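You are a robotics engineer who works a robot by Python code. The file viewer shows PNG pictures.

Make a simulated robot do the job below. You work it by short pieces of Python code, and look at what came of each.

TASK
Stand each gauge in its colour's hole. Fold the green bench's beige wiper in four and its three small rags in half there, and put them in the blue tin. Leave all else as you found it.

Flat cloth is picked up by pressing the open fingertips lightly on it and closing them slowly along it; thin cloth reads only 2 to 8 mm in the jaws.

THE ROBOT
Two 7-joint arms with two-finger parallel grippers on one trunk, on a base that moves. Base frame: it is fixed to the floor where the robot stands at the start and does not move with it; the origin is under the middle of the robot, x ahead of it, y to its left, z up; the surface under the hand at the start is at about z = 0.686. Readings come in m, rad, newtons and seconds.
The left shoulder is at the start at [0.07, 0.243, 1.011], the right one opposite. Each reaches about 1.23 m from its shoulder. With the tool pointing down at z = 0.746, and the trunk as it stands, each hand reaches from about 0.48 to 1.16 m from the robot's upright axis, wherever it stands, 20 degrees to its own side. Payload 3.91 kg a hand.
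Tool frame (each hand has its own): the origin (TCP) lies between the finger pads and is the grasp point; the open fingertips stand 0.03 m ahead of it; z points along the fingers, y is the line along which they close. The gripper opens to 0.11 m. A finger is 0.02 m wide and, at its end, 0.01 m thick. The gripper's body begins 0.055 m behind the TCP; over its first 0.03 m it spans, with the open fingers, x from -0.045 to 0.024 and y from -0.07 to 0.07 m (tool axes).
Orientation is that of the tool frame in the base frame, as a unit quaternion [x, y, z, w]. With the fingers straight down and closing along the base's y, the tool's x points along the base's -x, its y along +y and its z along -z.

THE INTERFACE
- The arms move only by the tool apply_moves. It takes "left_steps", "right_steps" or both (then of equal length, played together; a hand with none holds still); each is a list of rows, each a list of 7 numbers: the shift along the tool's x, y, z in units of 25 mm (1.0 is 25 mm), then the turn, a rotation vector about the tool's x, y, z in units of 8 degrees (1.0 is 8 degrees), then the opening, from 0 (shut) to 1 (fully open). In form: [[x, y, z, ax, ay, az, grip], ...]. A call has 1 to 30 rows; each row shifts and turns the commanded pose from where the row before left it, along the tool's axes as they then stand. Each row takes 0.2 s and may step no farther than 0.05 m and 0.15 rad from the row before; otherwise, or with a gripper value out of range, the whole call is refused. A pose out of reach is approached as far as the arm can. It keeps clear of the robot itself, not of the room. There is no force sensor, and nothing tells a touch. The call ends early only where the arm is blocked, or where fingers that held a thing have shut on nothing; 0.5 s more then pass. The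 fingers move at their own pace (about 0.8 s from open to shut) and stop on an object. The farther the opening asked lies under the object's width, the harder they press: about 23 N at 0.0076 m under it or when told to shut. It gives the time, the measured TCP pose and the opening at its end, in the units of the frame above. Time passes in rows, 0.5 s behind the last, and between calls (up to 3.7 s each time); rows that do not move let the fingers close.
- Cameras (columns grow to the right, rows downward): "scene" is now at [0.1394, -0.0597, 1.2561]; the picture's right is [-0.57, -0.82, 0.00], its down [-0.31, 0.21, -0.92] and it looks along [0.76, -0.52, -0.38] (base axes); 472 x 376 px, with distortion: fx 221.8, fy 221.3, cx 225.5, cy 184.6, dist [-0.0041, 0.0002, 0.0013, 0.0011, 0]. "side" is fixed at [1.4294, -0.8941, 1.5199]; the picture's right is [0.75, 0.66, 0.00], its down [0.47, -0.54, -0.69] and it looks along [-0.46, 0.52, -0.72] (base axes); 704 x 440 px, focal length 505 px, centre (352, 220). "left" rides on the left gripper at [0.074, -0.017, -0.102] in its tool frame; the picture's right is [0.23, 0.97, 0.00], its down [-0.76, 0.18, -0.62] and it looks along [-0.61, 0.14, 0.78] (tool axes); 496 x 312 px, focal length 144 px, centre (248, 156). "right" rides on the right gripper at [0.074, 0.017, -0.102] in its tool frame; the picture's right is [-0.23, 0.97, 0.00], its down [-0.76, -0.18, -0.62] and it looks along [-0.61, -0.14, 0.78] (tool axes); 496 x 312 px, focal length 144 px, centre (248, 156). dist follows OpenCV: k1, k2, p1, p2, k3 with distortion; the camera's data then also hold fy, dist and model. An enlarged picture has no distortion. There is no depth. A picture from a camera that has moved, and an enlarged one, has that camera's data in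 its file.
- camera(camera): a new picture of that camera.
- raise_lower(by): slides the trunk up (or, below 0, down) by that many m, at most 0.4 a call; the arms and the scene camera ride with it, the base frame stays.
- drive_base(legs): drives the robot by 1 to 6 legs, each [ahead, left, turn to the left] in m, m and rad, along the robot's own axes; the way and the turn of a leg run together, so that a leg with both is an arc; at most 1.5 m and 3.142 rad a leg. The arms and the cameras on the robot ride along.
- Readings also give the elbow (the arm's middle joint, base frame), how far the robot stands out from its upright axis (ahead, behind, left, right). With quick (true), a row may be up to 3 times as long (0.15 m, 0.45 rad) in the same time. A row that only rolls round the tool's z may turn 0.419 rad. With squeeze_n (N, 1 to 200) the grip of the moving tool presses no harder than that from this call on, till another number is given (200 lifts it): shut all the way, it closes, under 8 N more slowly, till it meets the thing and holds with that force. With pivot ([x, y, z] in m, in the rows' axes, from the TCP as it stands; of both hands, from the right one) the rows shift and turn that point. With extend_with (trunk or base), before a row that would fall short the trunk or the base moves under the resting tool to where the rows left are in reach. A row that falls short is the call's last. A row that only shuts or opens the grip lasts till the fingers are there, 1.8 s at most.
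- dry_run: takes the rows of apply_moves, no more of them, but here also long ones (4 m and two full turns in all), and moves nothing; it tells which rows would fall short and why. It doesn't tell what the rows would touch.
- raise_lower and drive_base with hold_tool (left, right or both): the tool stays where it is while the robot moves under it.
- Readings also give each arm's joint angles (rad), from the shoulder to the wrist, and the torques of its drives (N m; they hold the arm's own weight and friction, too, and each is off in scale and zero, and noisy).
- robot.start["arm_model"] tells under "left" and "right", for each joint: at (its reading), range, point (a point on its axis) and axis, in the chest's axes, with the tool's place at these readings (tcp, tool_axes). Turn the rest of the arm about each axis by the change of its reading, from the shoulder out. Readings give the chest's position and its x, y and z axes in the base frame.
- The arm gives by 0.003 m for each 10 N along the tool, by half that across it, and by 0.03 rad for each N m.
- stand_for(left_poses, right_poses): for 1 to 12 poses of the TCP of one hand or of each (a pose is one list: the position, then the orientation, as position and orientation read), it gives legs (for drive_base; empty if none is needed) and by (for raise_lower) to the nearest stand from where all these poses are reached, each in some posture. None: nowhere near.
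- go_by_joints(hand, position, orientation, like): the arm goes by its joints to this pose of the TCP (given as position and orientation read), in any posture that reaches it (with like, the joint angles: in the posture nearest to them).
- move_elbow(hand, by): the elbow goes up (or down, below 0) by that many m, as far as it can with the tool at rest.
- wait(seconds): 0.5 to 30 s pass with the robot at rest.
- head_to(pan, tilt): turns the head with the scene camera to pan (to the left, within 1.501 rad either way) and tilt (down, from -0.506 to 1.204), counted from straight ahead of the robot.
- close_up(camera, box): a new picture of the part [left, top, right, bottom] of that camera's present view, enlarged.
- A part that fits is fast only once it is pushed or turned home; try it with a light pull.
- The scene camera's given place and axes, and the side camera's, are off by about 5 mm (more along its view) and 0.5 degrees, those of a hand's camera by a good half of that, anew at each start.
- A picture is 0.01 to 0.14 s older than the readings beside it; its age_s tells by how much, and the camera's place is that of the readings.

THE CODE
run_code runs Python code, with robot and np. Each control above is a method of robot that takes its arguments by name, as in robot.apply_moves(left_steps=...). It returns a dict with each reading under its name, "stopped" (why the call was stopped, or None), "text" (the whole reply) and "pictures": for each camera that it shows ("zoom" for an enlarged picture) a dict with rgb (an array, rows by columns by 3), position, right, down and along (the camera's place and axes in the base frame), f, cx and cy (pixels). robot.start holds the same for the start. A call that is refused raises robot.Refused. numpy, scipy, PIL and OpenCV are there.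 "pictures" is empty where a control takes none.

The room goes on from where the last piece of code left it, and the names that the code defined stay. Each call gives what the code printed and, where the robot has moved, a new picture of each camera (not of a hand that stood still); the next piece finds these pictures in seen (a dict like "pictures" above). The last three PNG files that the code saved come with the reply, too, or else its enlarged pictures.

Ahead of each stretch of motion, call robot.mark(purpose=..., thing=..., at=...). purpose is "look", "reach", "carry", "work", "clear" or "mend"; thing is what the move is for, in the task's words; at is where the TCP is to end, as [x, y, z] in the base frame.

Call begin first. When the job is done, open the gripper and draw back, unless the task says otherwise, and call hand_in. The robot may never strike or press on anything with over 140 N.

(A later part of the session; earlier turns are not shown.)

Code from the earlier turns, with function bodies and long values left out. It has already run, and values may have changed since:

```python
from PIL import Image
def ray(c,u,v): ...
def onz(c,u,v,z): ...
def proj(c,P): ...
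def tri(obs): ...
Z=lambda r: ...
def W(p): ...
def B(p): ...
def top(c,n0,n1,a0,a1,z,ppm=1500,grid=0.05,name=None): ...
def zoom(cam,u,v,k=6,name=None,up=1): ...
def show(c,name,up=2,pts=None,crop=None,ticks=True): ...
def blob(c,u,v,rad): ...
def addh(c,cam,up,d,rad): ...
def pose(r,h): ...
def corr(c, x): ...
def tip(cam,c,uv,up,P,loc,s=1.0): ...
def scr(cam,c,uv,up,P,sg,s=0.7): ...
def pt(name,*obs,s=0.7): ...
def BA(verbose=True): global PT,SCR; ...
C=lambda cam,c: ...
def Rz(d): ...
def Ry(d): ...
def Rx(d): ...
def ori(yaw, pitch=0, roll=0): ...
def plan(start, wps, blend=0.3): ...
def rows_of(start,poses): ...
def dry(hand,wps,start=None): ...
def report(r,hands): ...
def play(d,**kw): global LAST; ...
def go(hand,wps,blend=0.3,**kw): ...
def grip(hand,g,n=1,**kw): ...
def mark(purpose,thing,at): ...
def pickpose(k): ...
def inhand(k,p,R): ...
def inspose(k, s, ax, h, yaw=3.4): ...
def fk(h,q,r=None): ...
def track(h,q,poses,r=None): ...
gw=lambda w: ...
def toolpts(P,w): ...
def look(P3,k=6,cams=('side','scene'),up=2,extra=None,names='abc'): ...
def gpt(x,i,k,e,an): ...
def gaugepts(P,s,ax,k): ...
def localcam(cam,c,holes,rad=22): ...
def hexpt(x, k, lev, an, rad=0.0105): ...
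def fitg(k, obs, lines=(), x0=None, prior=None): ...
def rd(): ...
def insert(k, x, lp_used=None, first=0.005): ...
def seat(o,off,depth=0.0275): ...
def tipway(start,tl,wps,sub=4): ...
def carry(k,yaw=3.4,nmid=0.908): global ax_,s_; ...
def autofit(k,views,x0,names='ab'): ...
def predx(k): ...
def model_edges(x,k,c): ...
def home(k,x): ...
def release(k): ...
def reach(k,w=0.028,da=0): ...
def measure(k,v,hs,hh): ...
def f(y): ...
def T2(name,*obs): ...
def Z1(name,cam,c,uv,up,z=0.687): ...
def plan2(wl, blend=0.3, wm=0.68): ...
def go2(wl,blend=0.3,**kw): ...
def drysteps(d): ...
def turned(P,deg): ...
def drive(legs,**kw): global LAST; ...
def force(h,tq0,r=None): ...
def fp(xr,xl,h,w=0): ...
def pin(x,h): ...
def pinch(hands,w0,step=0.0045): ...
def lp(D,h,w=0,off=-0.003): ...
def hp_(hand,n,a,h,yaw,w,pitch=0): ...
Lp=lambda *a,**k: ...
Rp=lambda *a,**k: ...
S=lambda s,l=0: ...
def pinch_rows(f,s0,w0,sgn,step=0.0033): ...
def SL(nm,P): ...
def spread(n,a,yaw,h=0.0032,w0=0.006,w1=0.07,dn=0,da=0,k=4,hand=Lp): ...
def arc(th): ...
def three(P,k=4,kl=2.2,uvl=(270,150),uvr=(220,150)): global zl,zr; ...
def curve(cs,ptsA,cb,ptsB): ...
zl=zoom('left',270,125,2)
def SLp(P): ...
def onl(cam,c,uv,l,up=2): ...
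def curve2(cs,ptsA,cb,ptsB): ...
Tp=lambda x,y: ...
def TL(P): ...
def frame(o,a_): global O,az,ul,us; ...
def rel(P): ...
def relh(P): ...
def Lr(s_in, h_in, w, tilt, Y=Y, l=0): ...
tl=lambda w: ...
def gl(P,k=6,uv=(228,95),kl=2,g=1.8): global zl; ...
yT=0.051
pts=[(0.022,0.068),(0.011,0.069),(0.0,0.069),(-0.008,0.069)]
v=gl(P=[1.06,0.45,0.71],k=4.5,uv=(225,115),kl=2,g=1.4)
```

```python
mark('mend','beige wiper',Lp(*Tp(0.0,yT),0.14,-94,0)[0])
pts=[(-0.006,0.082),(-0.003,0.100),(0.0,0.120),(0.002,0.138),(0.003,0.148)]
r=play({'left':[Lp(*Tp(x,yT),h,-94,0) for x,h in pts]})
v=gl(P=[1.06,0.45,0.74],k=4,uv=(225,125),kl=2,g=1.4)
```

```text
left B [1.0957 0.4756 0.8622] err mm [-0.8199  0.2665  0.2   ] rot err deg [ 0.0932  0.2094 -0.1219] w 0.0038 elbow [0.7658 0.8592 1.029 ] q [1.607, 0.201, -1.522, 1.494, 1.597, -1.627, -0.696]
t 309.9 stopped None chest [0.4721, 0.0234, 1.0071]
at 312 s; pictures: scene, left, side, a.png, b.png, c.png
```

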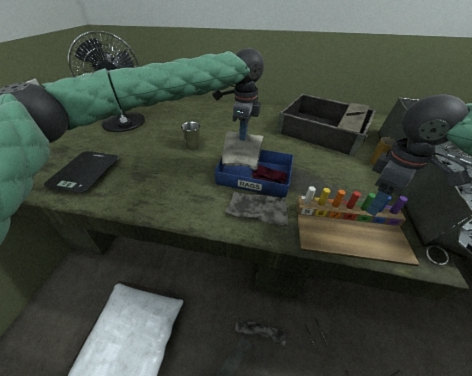

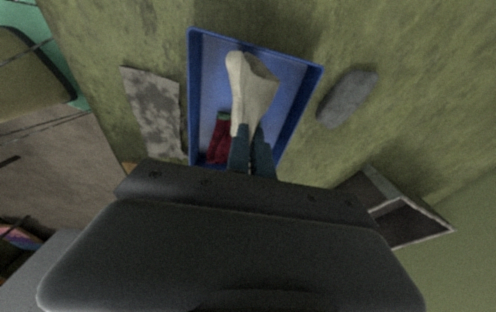

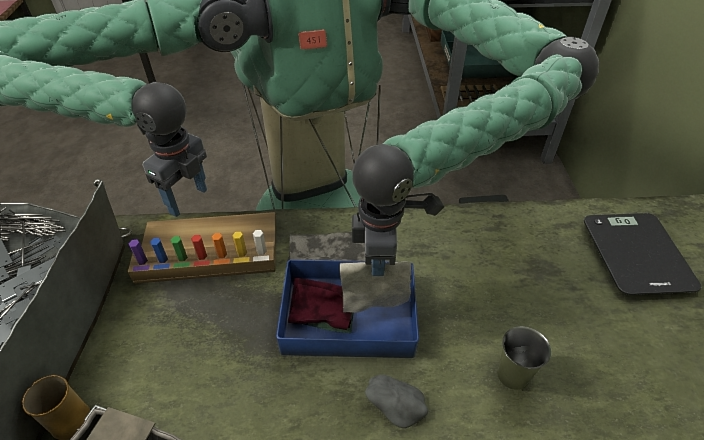

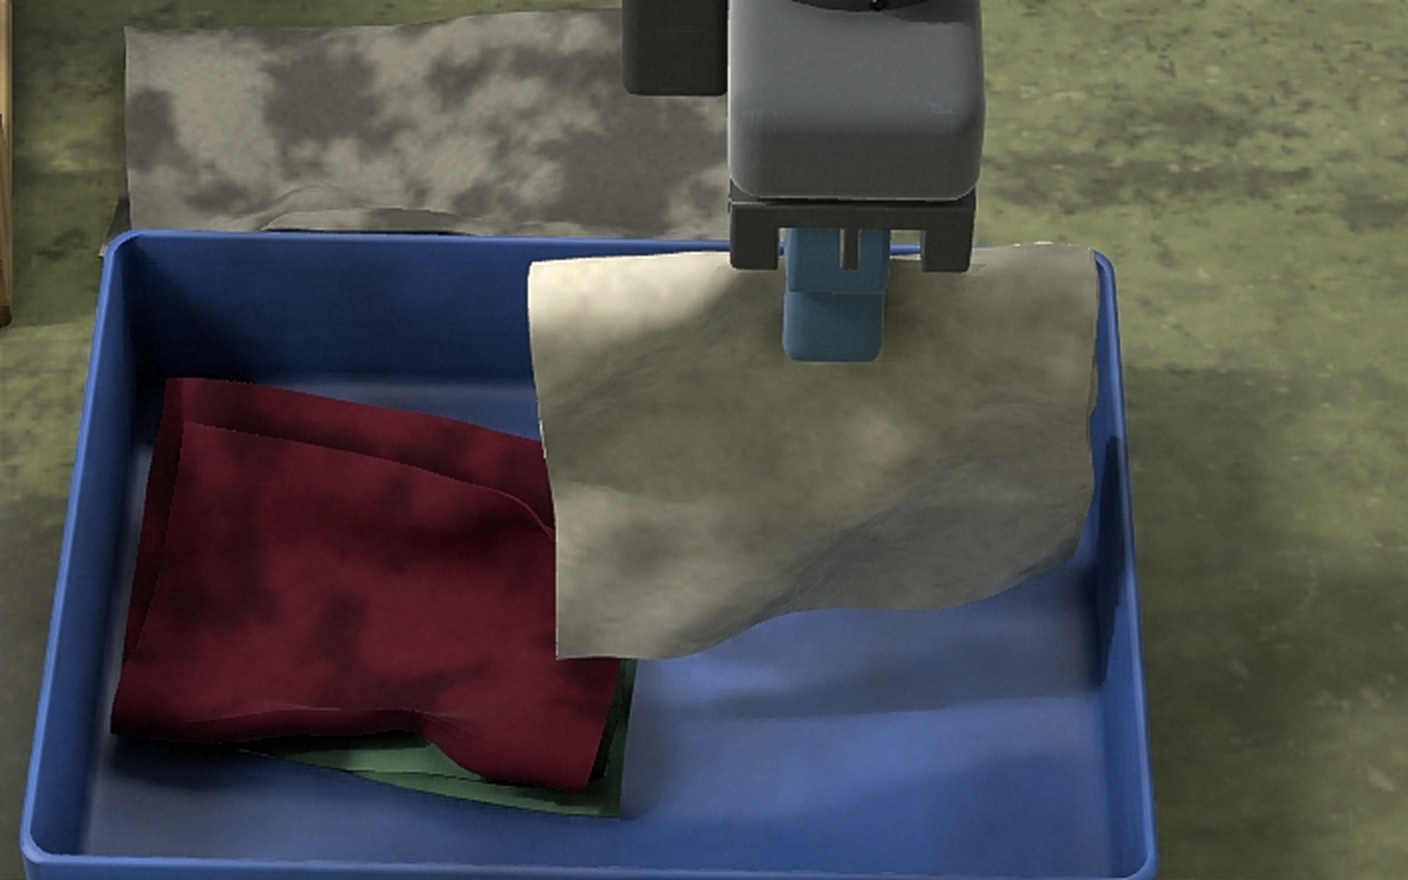

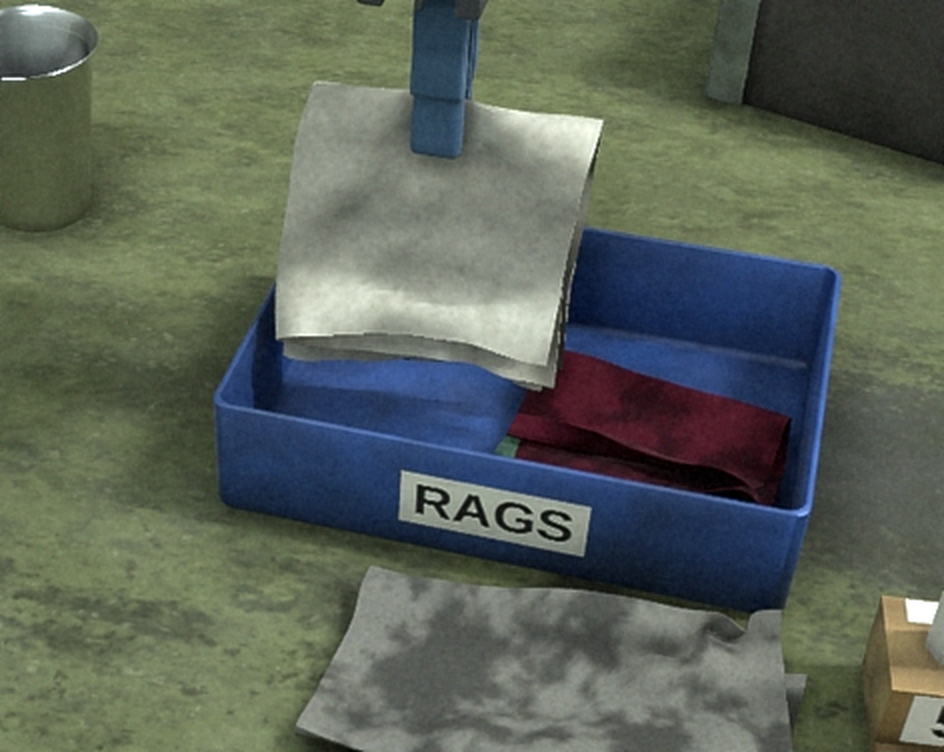

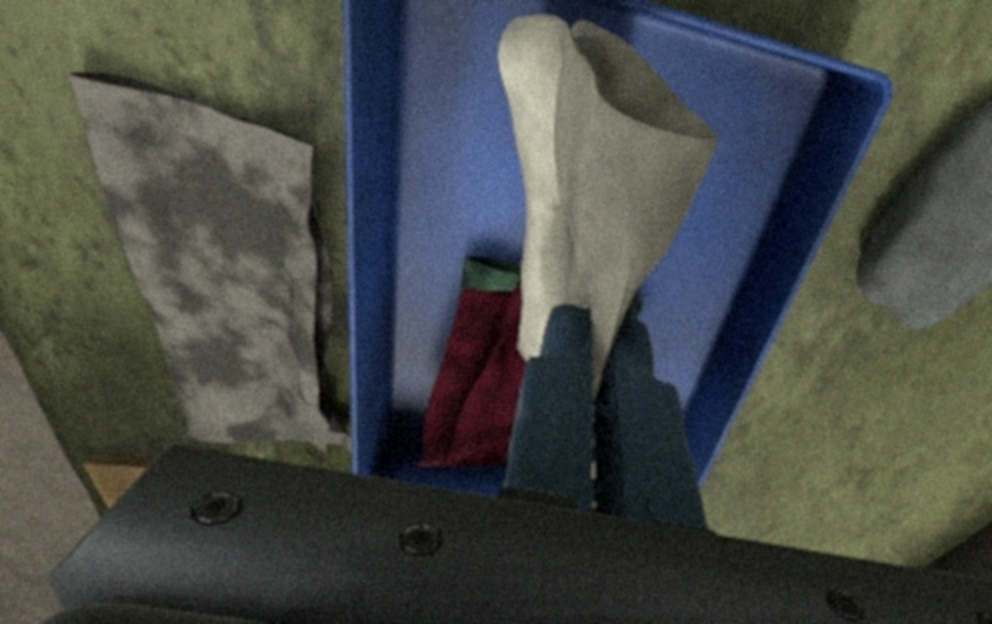

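```python
vv=v;zl0=zl
for nm,P in [('lowR',T2('lowR',('side',v['side'],(556,658),2),('scene',v['scene'],(566,340),2))),
  ('lowL',T2('lowL',('side',v['side'],(1076,552),2),('left',zl,(578,22),2))),
  ('topR',T2('topR',('scene',v['scene'],(548,368),2),('left',zl,(522,355),2)))]: print(nm,TL(P),relh(P))
v=gl(P=[1.06,0.415,0.71],k=9,uv=(225,160),kl=5,g=2.0)
```

```text
lowR [1.1103 0.4137 0.7271] 0.4
lowL [1.0812 0.539  0.7198] 0.2
topR [1.0737 0.4175 0.7394] 2.2
lowR [ 0.021  -0.0095] along y 0.0195  along x -0.0609  z -0.1051
lowL [-0.0167  0.1134] along y -0.0185  along x 0.0620  z -0.1124
topR [-0.0157 -0.0083] along y -0.0173  along x -0.0597  z -0.0928
at 312 s; pictures: a.png, b.png, c.png
```

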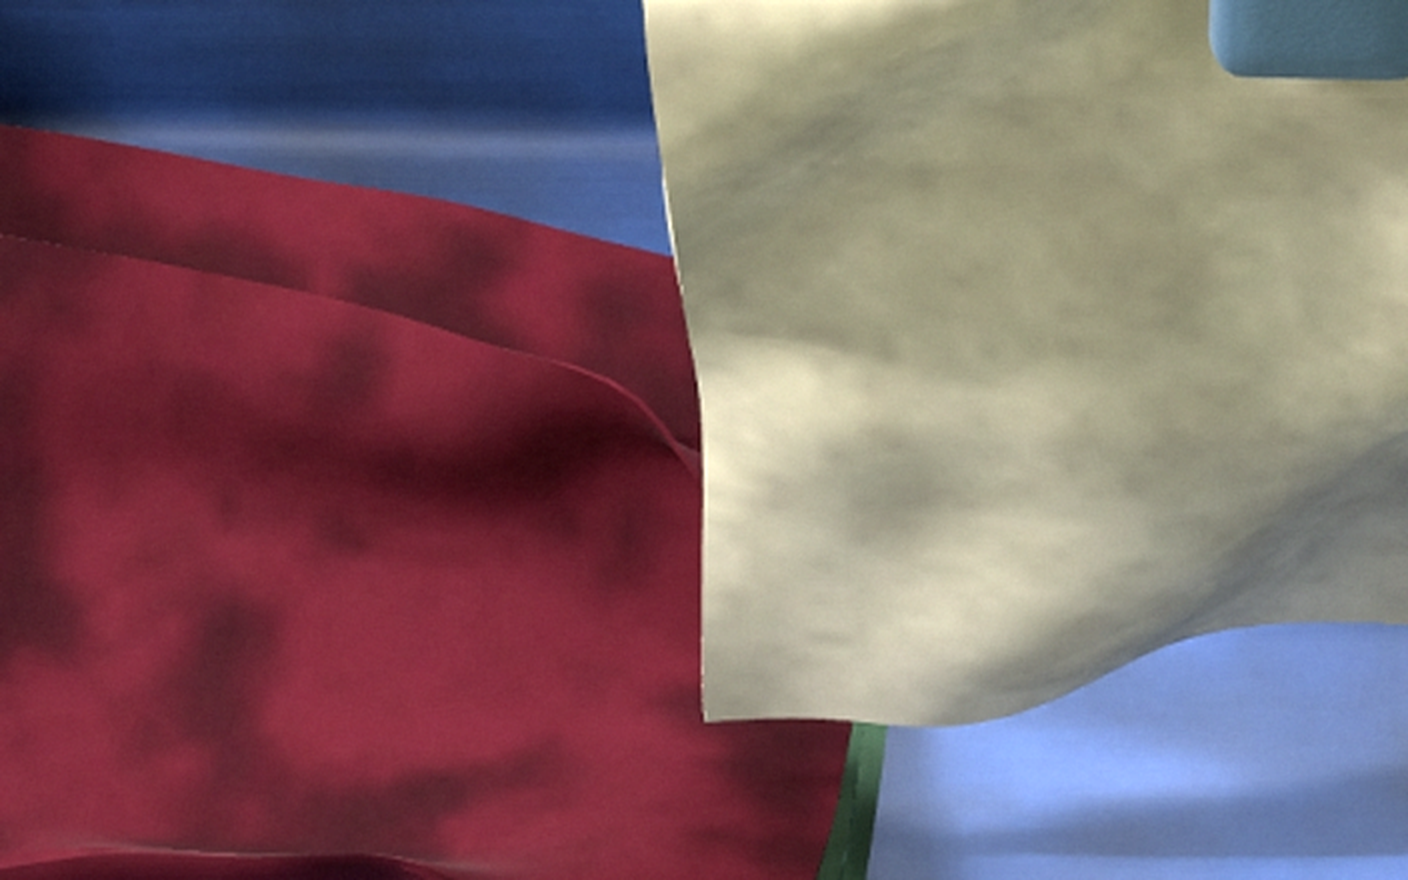

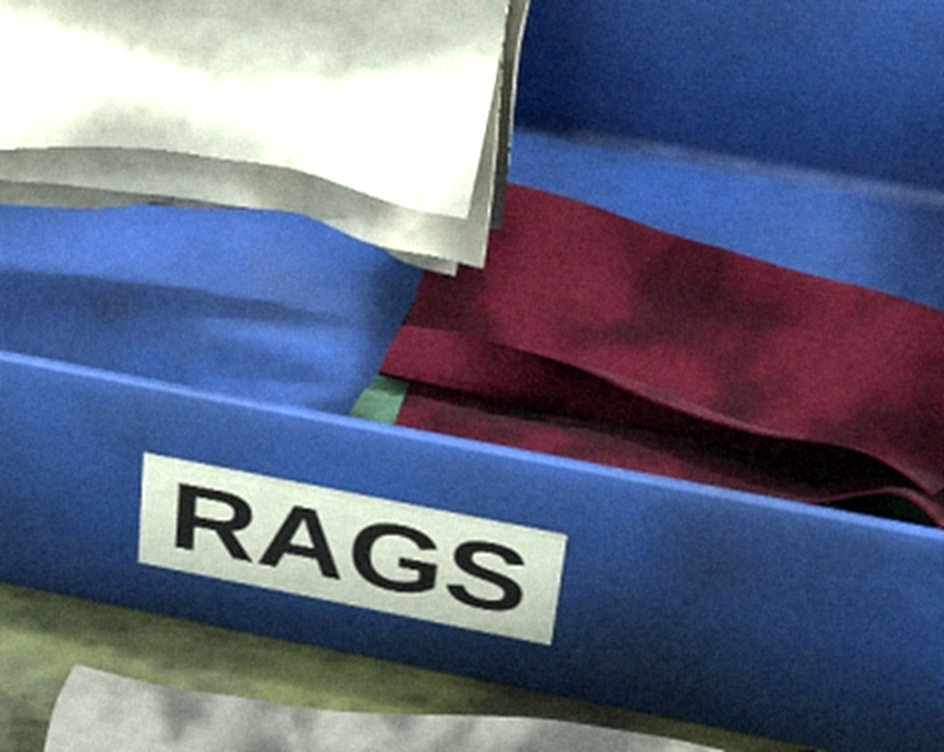

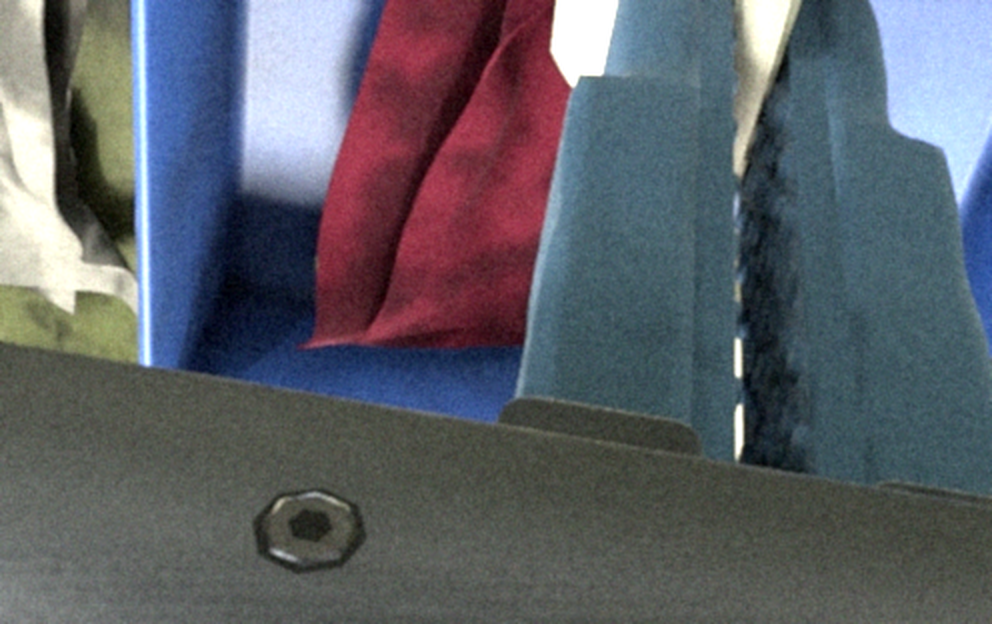

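```python
yT=0.055
wl=[({'left':Lp(*Tp(-0.005,yT),0.185,-94,0),'right':Rp(0.94,0.17,0.135,68,0.045,6)},0.14),
    ({'left':Lp(*Tp(-0.15,yT),0.19,-94,0),'right':Rp(*Tp(-0.02,-0.11),0.125,82,0.015,17)},0.17),
    ({'left':Lp(*Tp(-0.165,yT),0.175,-94,0),'right':Rp(*Tp(0.014,-0.02),0.06,86,0.003,22)},0.13)]
d=plan2(wl,0.35)
d2={h:list(x) for h,x in d.items()}
for x,h in [(0.01,0.02),(-0.035,0.01)]: d2['left'].append(d2['left'][-1]);d2['right'].append(Rp(*Tp(x,-0.012),h,86,0.003,22))
for x,h in [(-0.09,0.133),(-0.01,0.092),(0.031,0.068),(0.05,0.012)]: d2['left'].append(Lp(*Tp(x,yT),h,-94,0));d2['right'].append(Rp(*Tp(-0.035,-0.025),0.01,86,0.003,22))
r=drysteps(d2);print(len(d['left']))
```

```text
every row is in reach
13
at 312 s; pictures: scene, side
```

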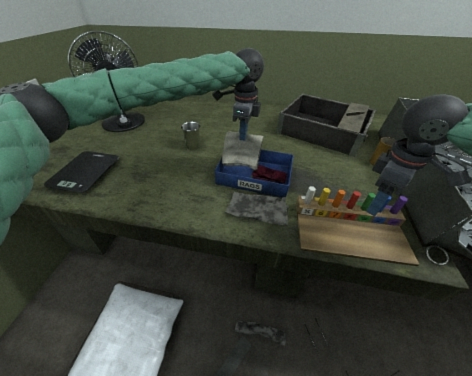

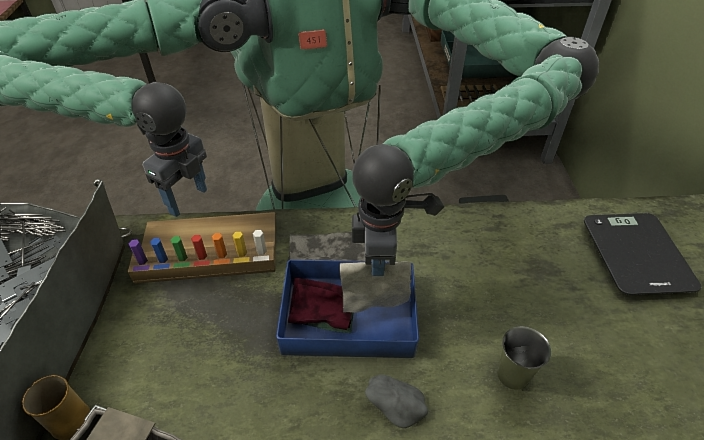

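```python
mark('mend','red rag',Rp(*Tp(-0.035,-0.015),0.01,86,0.003,22)[0])
r=play({h:x[:7] for h,x in d.items()})
assert B(r['right_elbow'])[2]>0.94
r=play({h:x[7:] for h,x in d.items()})
v=gl(P=[1.07,0.40,0.71],k=7,uv=(225,160),kl=3,g=2.0)
zr=zoom('right',250,120,3);Image.fromarray(np.clip(zr['rgb']*2,0,255).astype(np.uint8)).resize((992,624),Image.LANCZOS).save('c.png')
```

```text
left B [0.9805 0.4889 0.9029] err mm [-0.7458  1.4588  0.1807] rot err deg [ 0.0932  0.2094 -0.1219] w 0.0038 elbow [0.7258 0.9214 1.05  ] q [1.641, 0.337, -1.48, 1.81, 1.655, -1.665, -0.511]
right B [1.0289 0.2715 0.845 ] err mm [-0.9665 -0.173   0.2132] rot err deg [-0.2254  0.0529 -0.0816] w 0.0227 elbow [ 0.8096 -0.1924  1.224 ] q [-0.693, 2.133, 0.552, 2.14, 1.876, -0.923, -0.194]
t 314.0 stopped None chest [0.4738, 0.0242, 1.009]
left B [0.9287 0.4918 0.8888] err mm [-0.5518  0.7362 -0.2   ] rot err deg [ 0.0932  0.2094 -0.1219] w 0.0038 elbow [0.7106 0.9431 1.039 ] q [1.621, 0.386, -1.478, 1.943, 1.648, -1.658, -0.428]
right B [1.1007 0.392  0.7764] err mm [-1.0604 -0.5753 -0.9616] rot err deg [ 0.2123  0.0381 -0.203 ] w 0.002 elbow [ 0.9024 -0.0833  1.195 ] q [-1.005, 2.328, 0.716, 1.918, 1.972, -0.693, -0.375]
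t 317.5 stopped None chest [0.4747, 0.0243, 1.009]
at 318 s; pictures: scene, right, left, side, a.png, b.png, c.png
```

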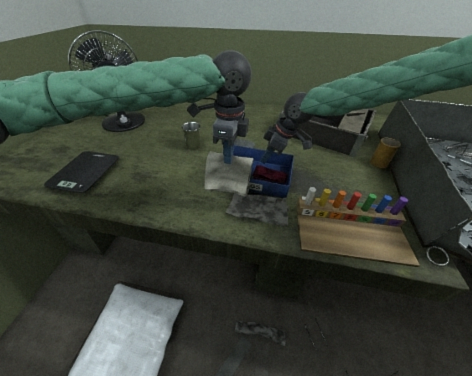

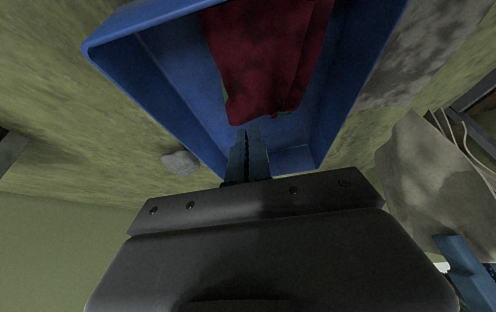

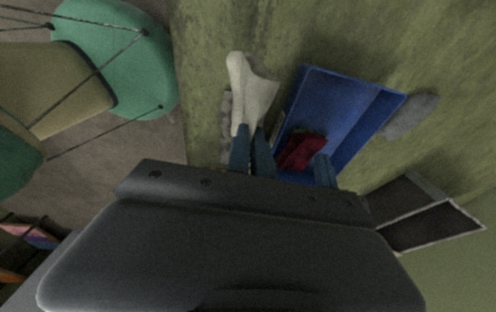

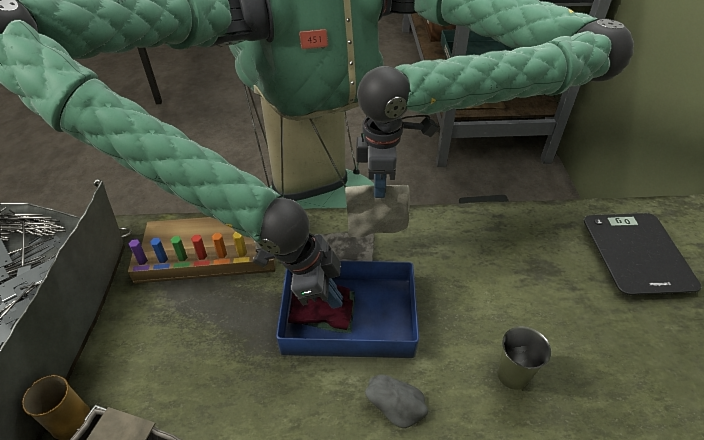

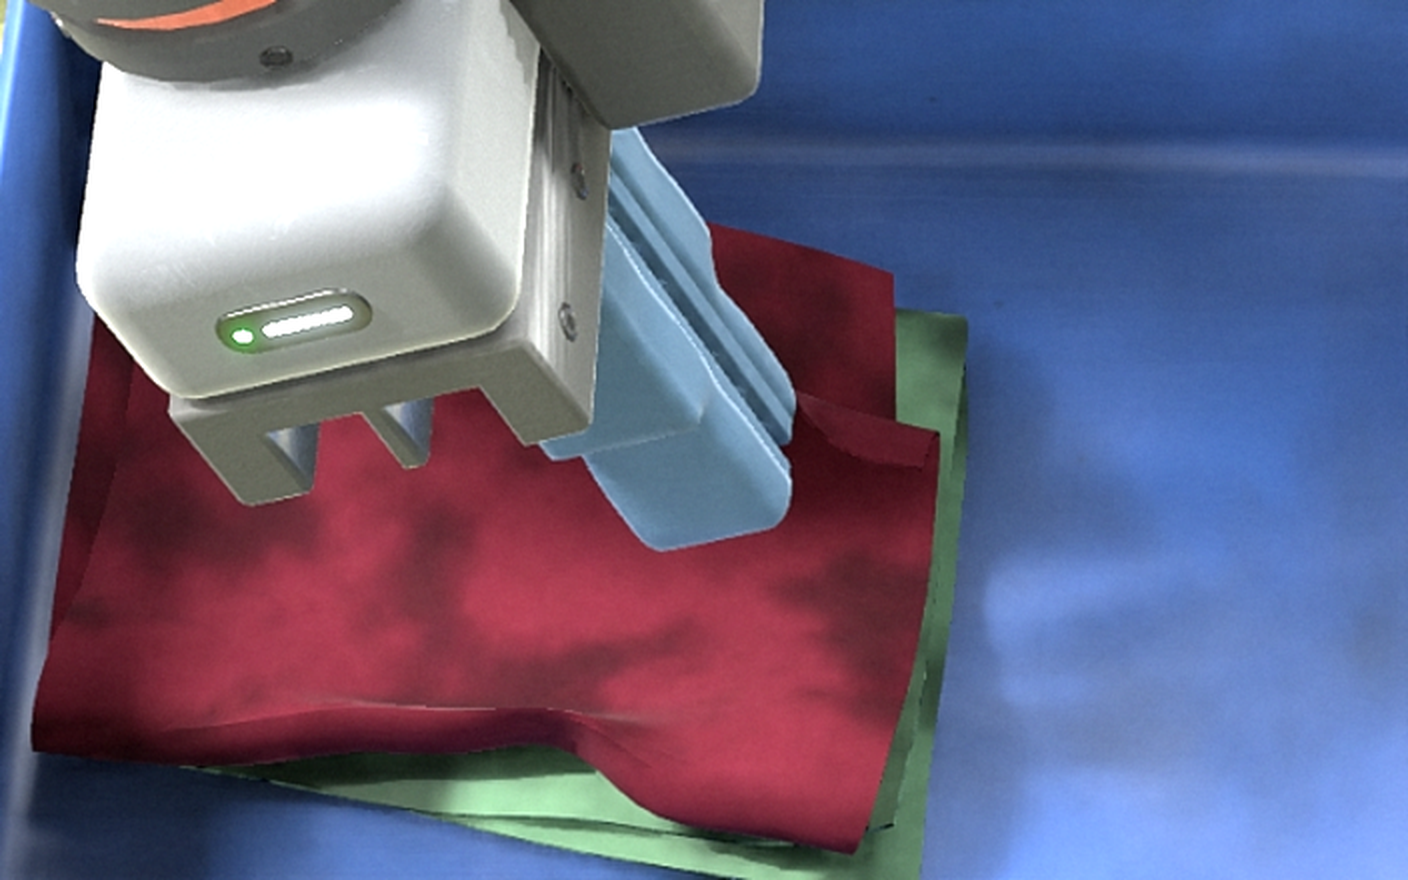

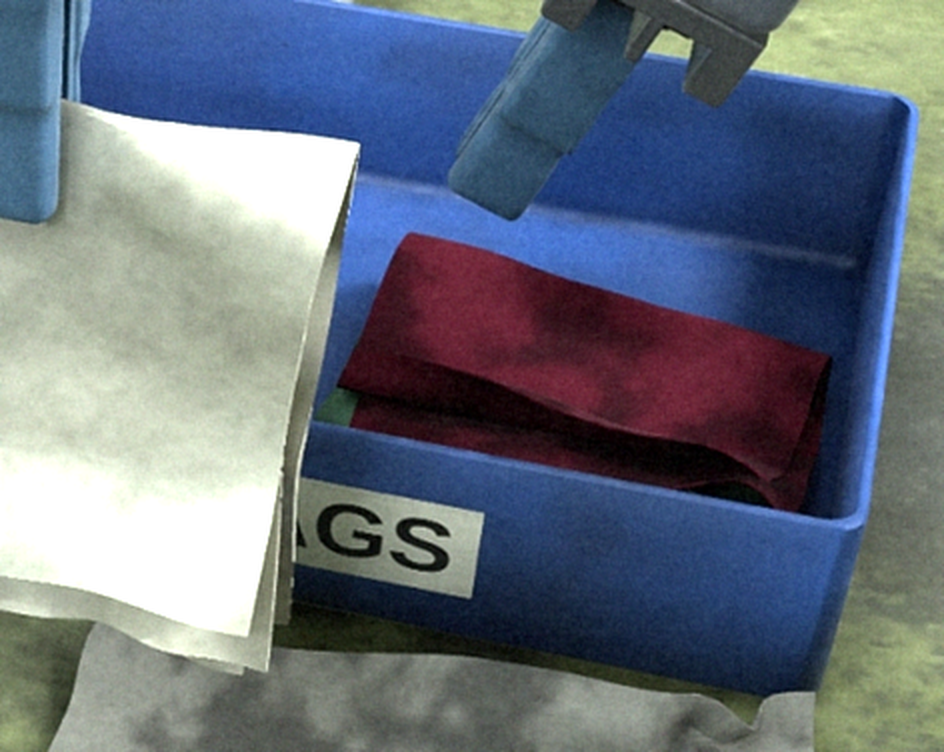

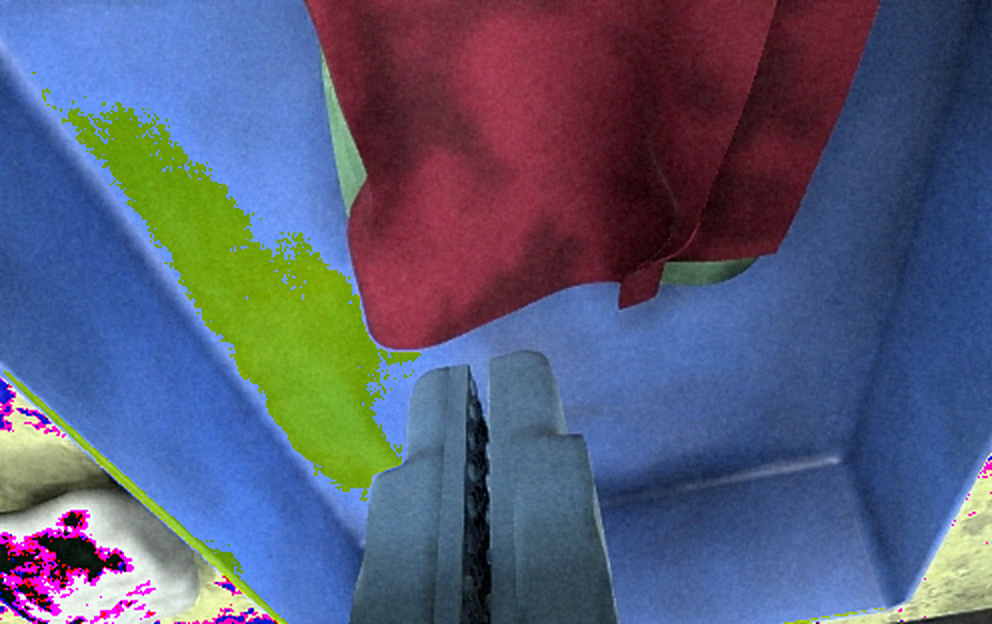

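```python
for nm,P in [('tip',T2('tip',('side',v['side'],(922,467),2),('right',zr,(619,309),2))),
  ('hinge',T2('hinge',('side',v['side'],(940,432),2),('right',zr,(657,296),2),('scene',v['scene'],(338,385),2))),
  ('lowL',T2('lowL',('side',v['side'],(892,273),2),('right',zr,(777,252),2))),
  ('creaseL',T2('creaseL',('side',v['side'],(858,848),2),('right',zr,(385,348),2),('scene',v['scene'],(408,235),2)))]: print(nm,TL(P),round(P[2]-0.686,4))
```

```text
tip [1.0746 0.43   0.7089] 0.4
hinge [1.0656 0.4333 0.7044] 0.3
lowL [1.0399 0.4275 0.7072] 0.1
creaseL [1.1302 0.4217 0.7061] 3.6
tip [-0.0157  0.0042] 0.0229
hinge [-0.025   0.0069] 0.0184
lowL [-0.0502 -0.0008] 0.0212
creaseL [ 0.0403 -0.0002] 0.0201
at 318 s; pictures: none, as the robot has not moved
```

```python
yr=-0.004
wl=[({'right':Rp(*Tp(0.004,yr),0.03,86,0.003,8)},0.08),({'right':Rp(*Tp(0.001,yr),0.0125,86,0.003,8)},0.05),({'right':Rp(*Tp(-0.014,yr),0.0125,86,0.003,8)},0.04),({'right':Rp(*Tp(-0.027,yr),0.0115,86,0.003,8)},0.04),({'right':Rp(*Tp(-0.030,yr),0.008,86,0.003,8)},0.02)]
d=plan2(wl,0.15);r=drysteps(d)
if 'every row' in r['text']:
    r=play(d)
    v=gl(P=[1.07,0.40,0.71],k=7,uv=(285,150),kl=5,g=2.0)
    zr=zoom('right',240,115,3);Image.fromarray(np.clip(zr['rgb']*2.0,0,255).astype(np.uint8)).resize((992,624),Image.LANCZOS).save('c.png')
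```

```text
every row is in reach
right B [1.0584 0.4185 0.7246] err mm [-1.107  -0.0918 -0.2998] rot err deg [ 0.1575 -0.042  -0.1537] w 0.002 elbow [0.9269 0.0126 1.227 ] q [-1.007, 2.525, 0.625, 1.946, 1.873, -0.742, -0.157]
t 319.6 stopped None chest [0.4753, 0.0249, 1.009]
at 320 s; pictures: scene, right, side, a.png, b.png, c.png
```

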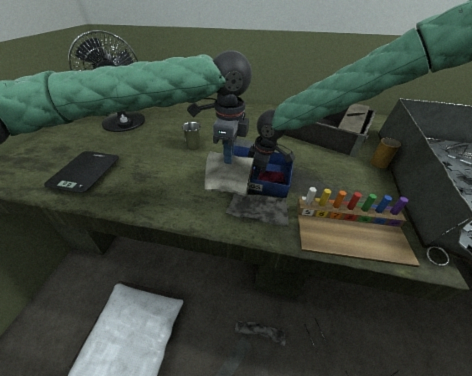

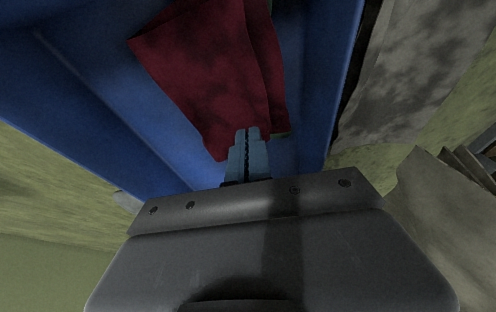

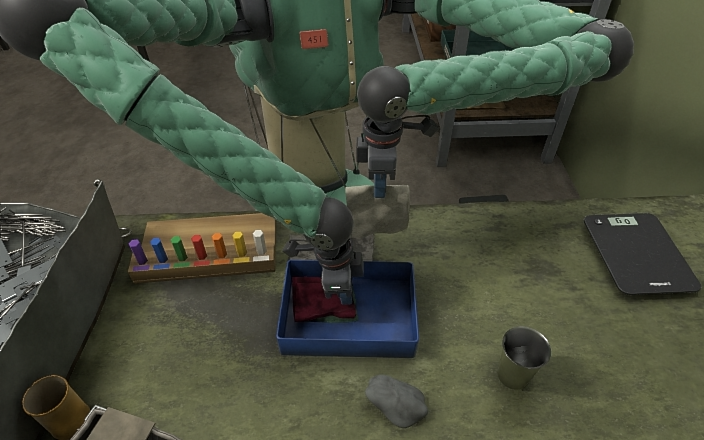

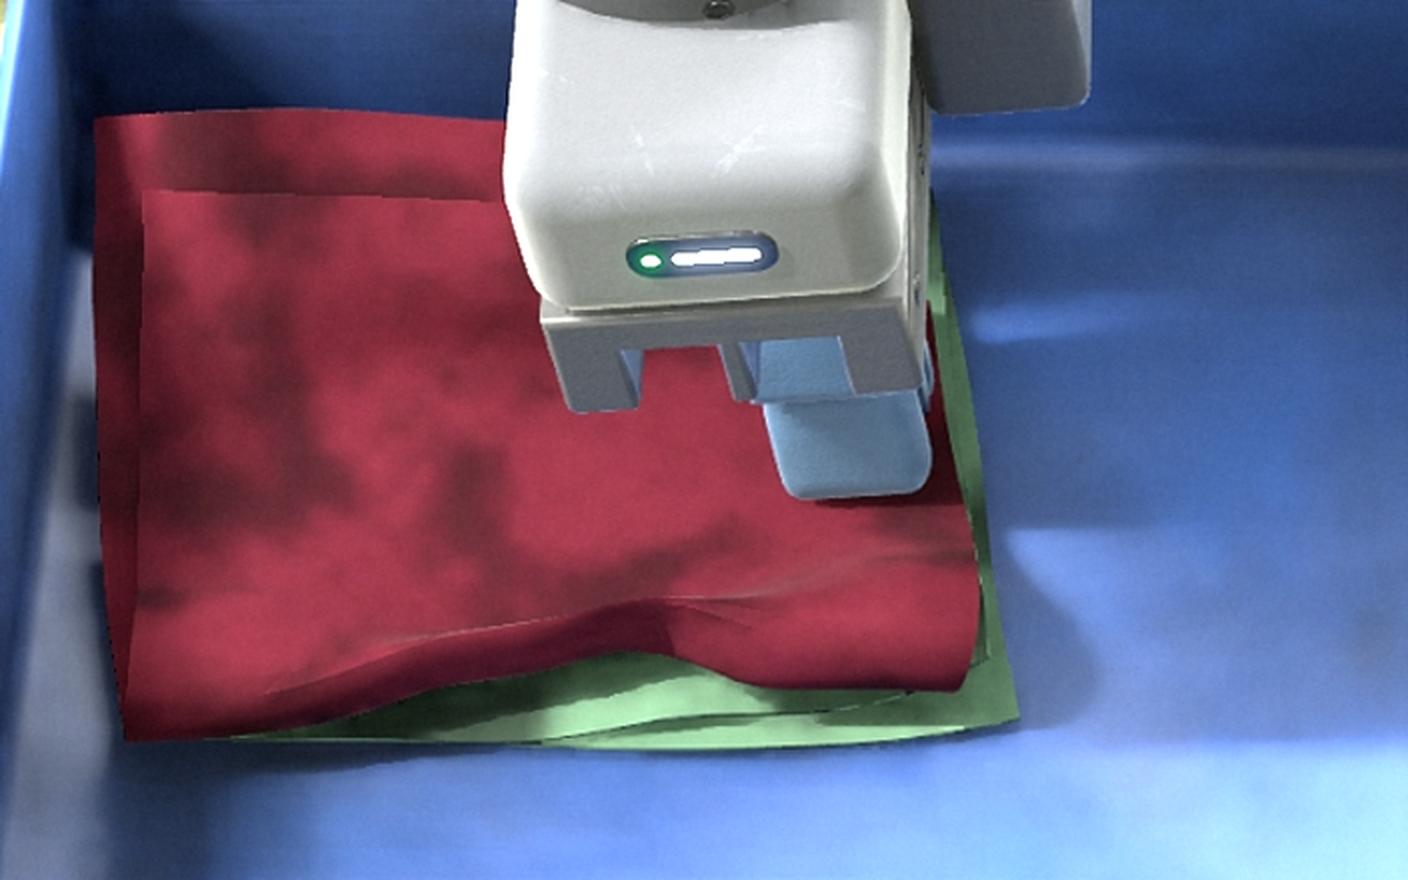

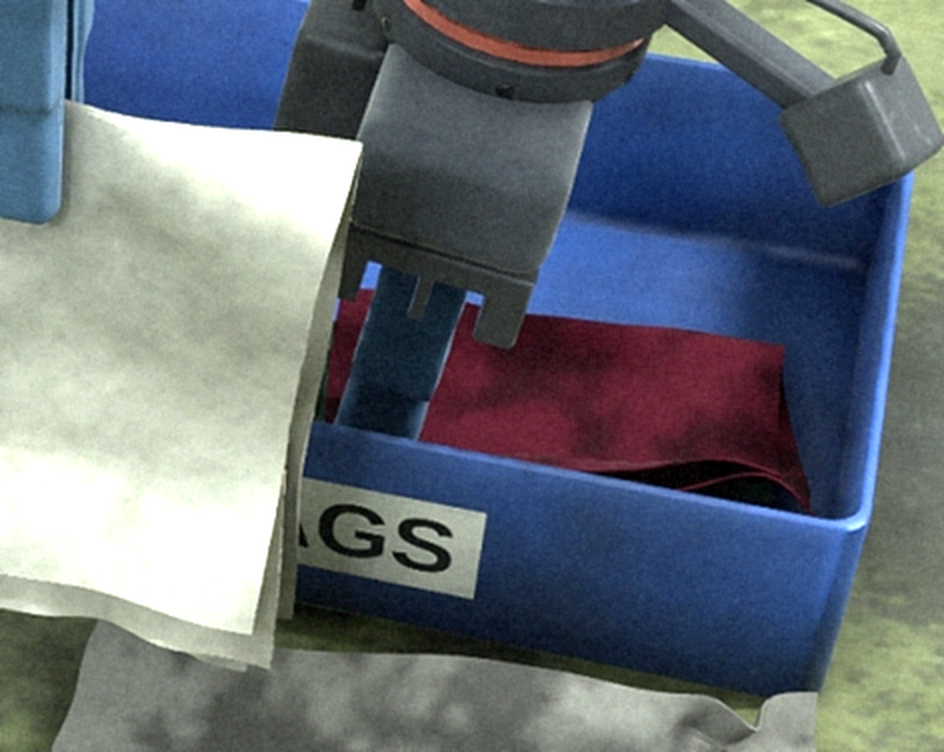

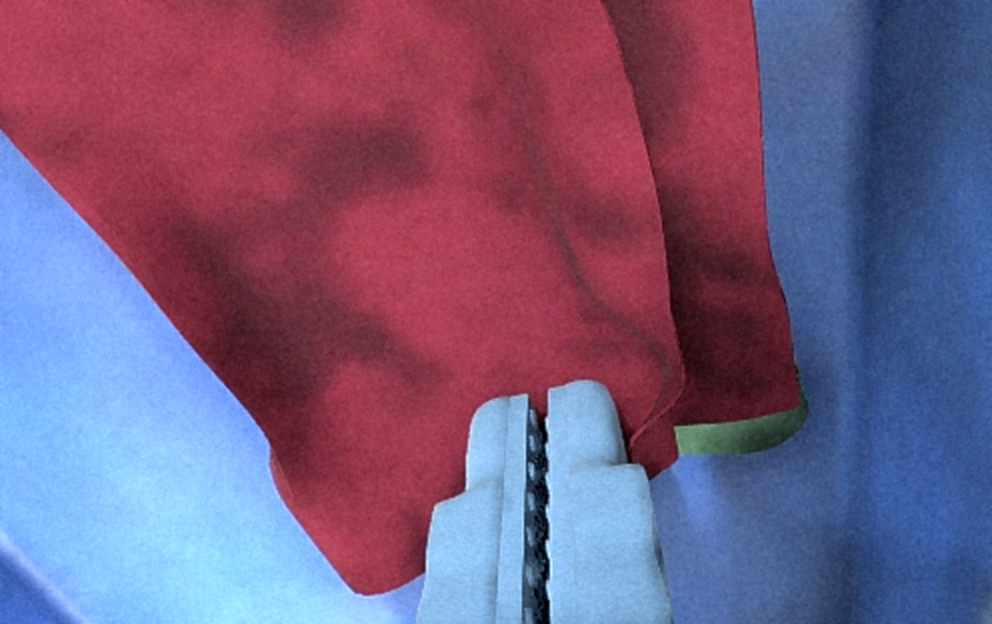

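```python
pts=[(-0.0305,0.0125),(-0.033,0.0175),(-0.039,0.0195),(-0.046,0.019),(-0.051,0.016),(-0.053,0.011),(-0.053,0.0075)]
d={'right':[Rp(*Tp(x,yr),h,86,0.003,8) for x,h in pts]};r=drysteps(d)
if 'every row' in r['text']:
    r=play(d)
    v=gl(P=[1.06,0.40,0.71],k=7,uv=(285,150),kl=5,g=2.0)
    zr=zoom('right',240,115,3);Image.fromarray(np.clip(zr['rgb']*2.0,0,255).astype(np.uint8)).resize((992,624),Image.LANCZOS).save('c.png')
```

```text
every row is in reach
right B [1.0357 0.4199 0.7245] err mm [-0.8886 -0.3248  0.1002] rot err deg [ 0.1575 -0.042  -0.1537] w 0.002 elbow [ 0.9279 -0.0022  1.215 ] q [-1.03, 2.492, 0.672, 1.995, 1.796, -0.777, -0.079]
t 321.7 stopped None chest [0.4752, 0.0248, 1.0101]
at 322 s; pictures: scene, right, side, a.png, b.png, c.png
```

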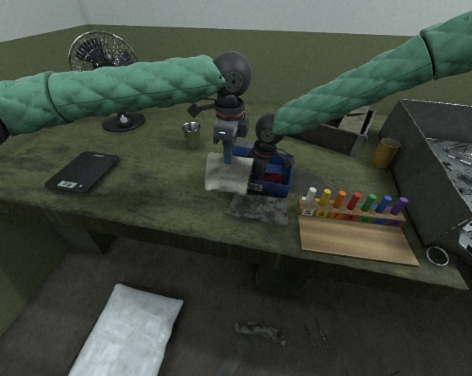

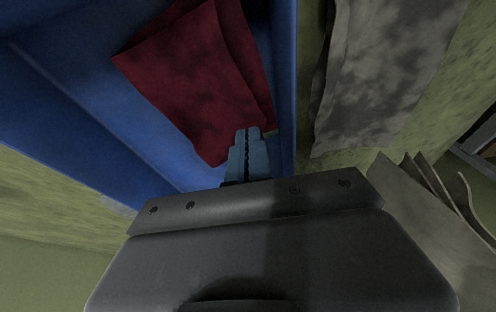

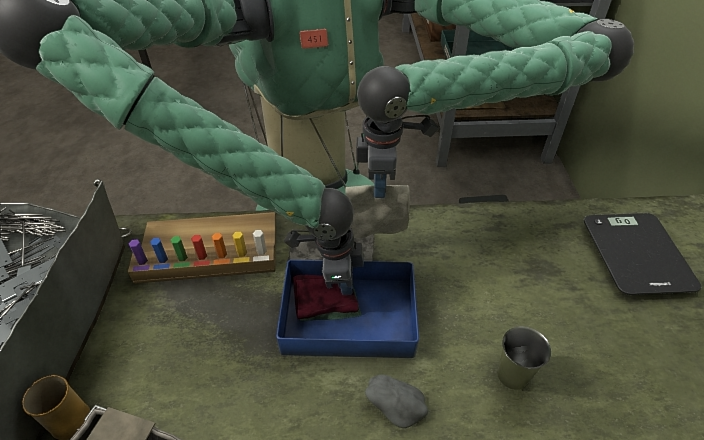

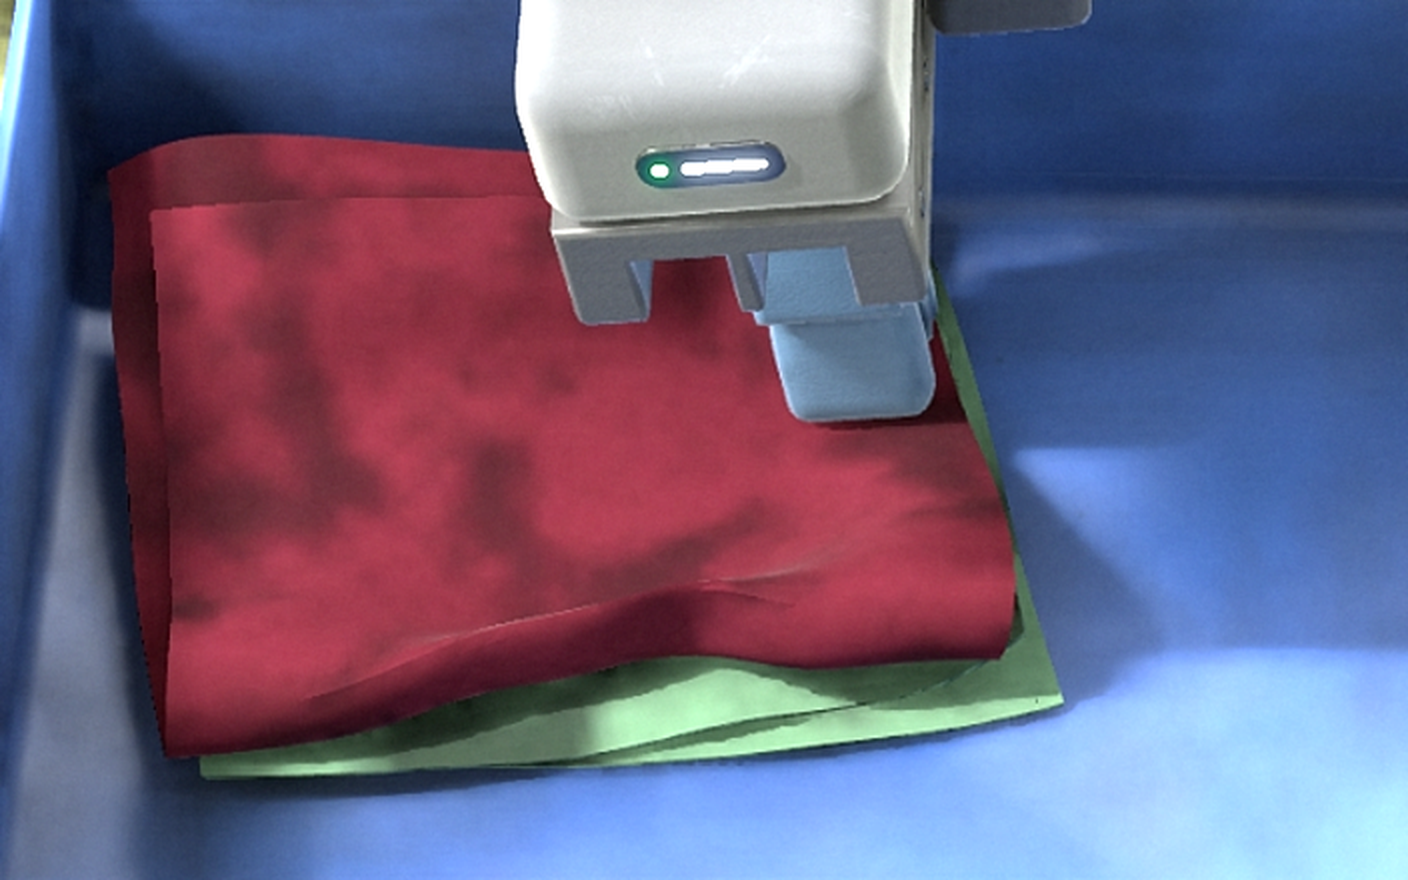

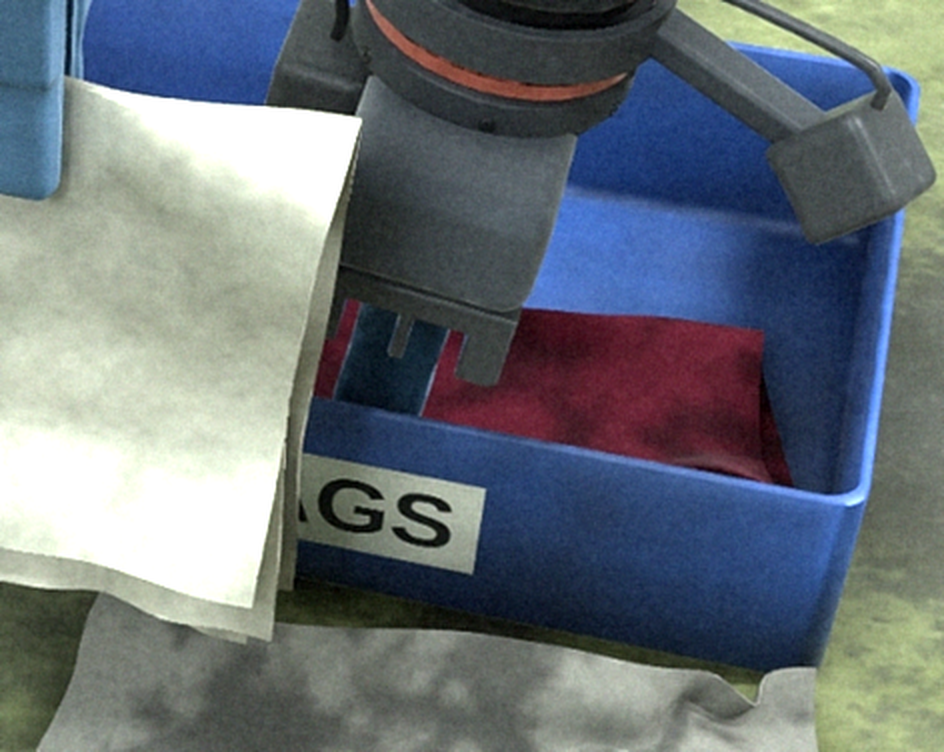

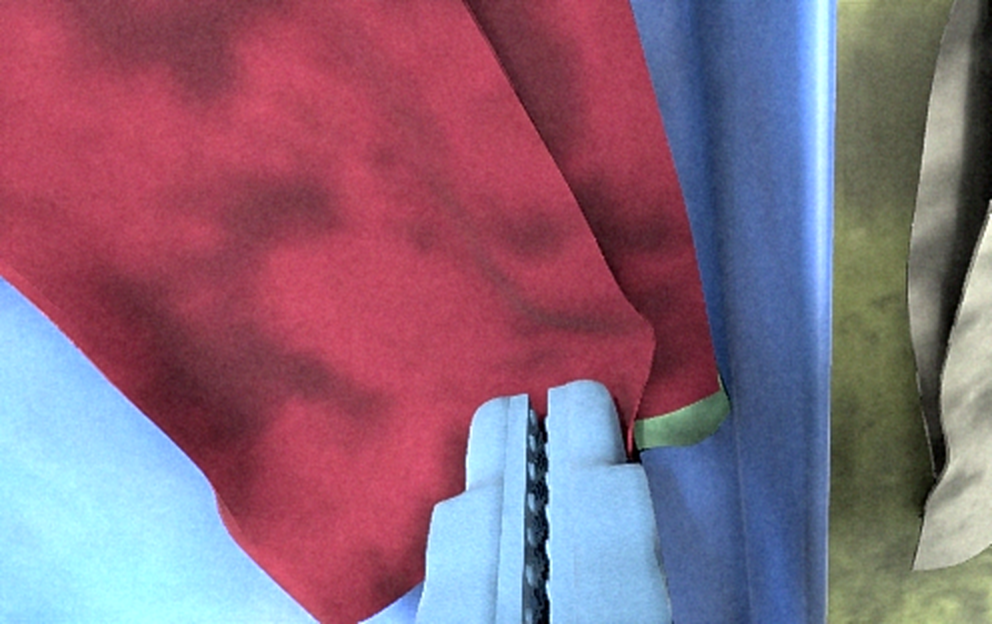

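```python
pts=[(-0.054,0.012),(-0.059,0.0145),(-0.064,0.012),(-0.065,0.0075),(-0.0648,0.0074)]
d={'right':[Rp(*Tp(x,yr),h,86,0.003,8) for x,h in pts]};r=drysteps(d)
if 'every row' in r['text']:
    r=play(d)
    mark('clear','red rag',Rp(*Tp(-0.05,-0.09),0.11,88,0.02,8)[0])
    r=go2([({'right':Rp(*Tp(-0.063,yr-0.002),0.03,86,0.003,8)},0.07),({'right':Rp(*Tp(-0.05,-0.03),0.08,86,0.01,8)},0.13),({'right':Rp(*Tp(-0.05,-0.095),0.11,88,0.02,6)},0.15)],0.25)
    v=gl(P=[1.06,0.40,0.71],k=6,uv=(285,150),kl=5,g=2.0)
    zr=zoom('right',245,140,3);Image.fromarray(np.clip(zr['rgb']*2.0,0,255).astype(np.uint8)).resize((992,624),Image.LANCZOS).save('b.png')
```

```text
every row is in reach
right B [1.0237 0.4206 0.7244] err mm [-1.0816 -0.4374  0.1002] rot err deg [ 0.1575 -0.042  -0.1537] w 0.002 elbow [ 0.9272 -0.0015  1.219 ] q [-1.021, 2.496, 0.667, 2.019, 1.78, -0.768, -0.049]
t 323.4 stopped None chest [0.4752, 0.0249, 1.01]
right B [1.0321 0.33   0.8265] err mm [-1.3078 -0.318  -0.1809] rot err deg [ 0.221   0.1974 -0.219 ] w 0.0202 elbow [ 0.8626 -0.1101  1.246 ] q [-0.824, 2.302, 0.646, 2.077, 1.895, -0.977, -0.262]
t 325.3 stopped None chest [0.4737, 0.0244, 1.01]
at 326 s; pictures: scene, right, side, a.png, c.png, b.png
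```

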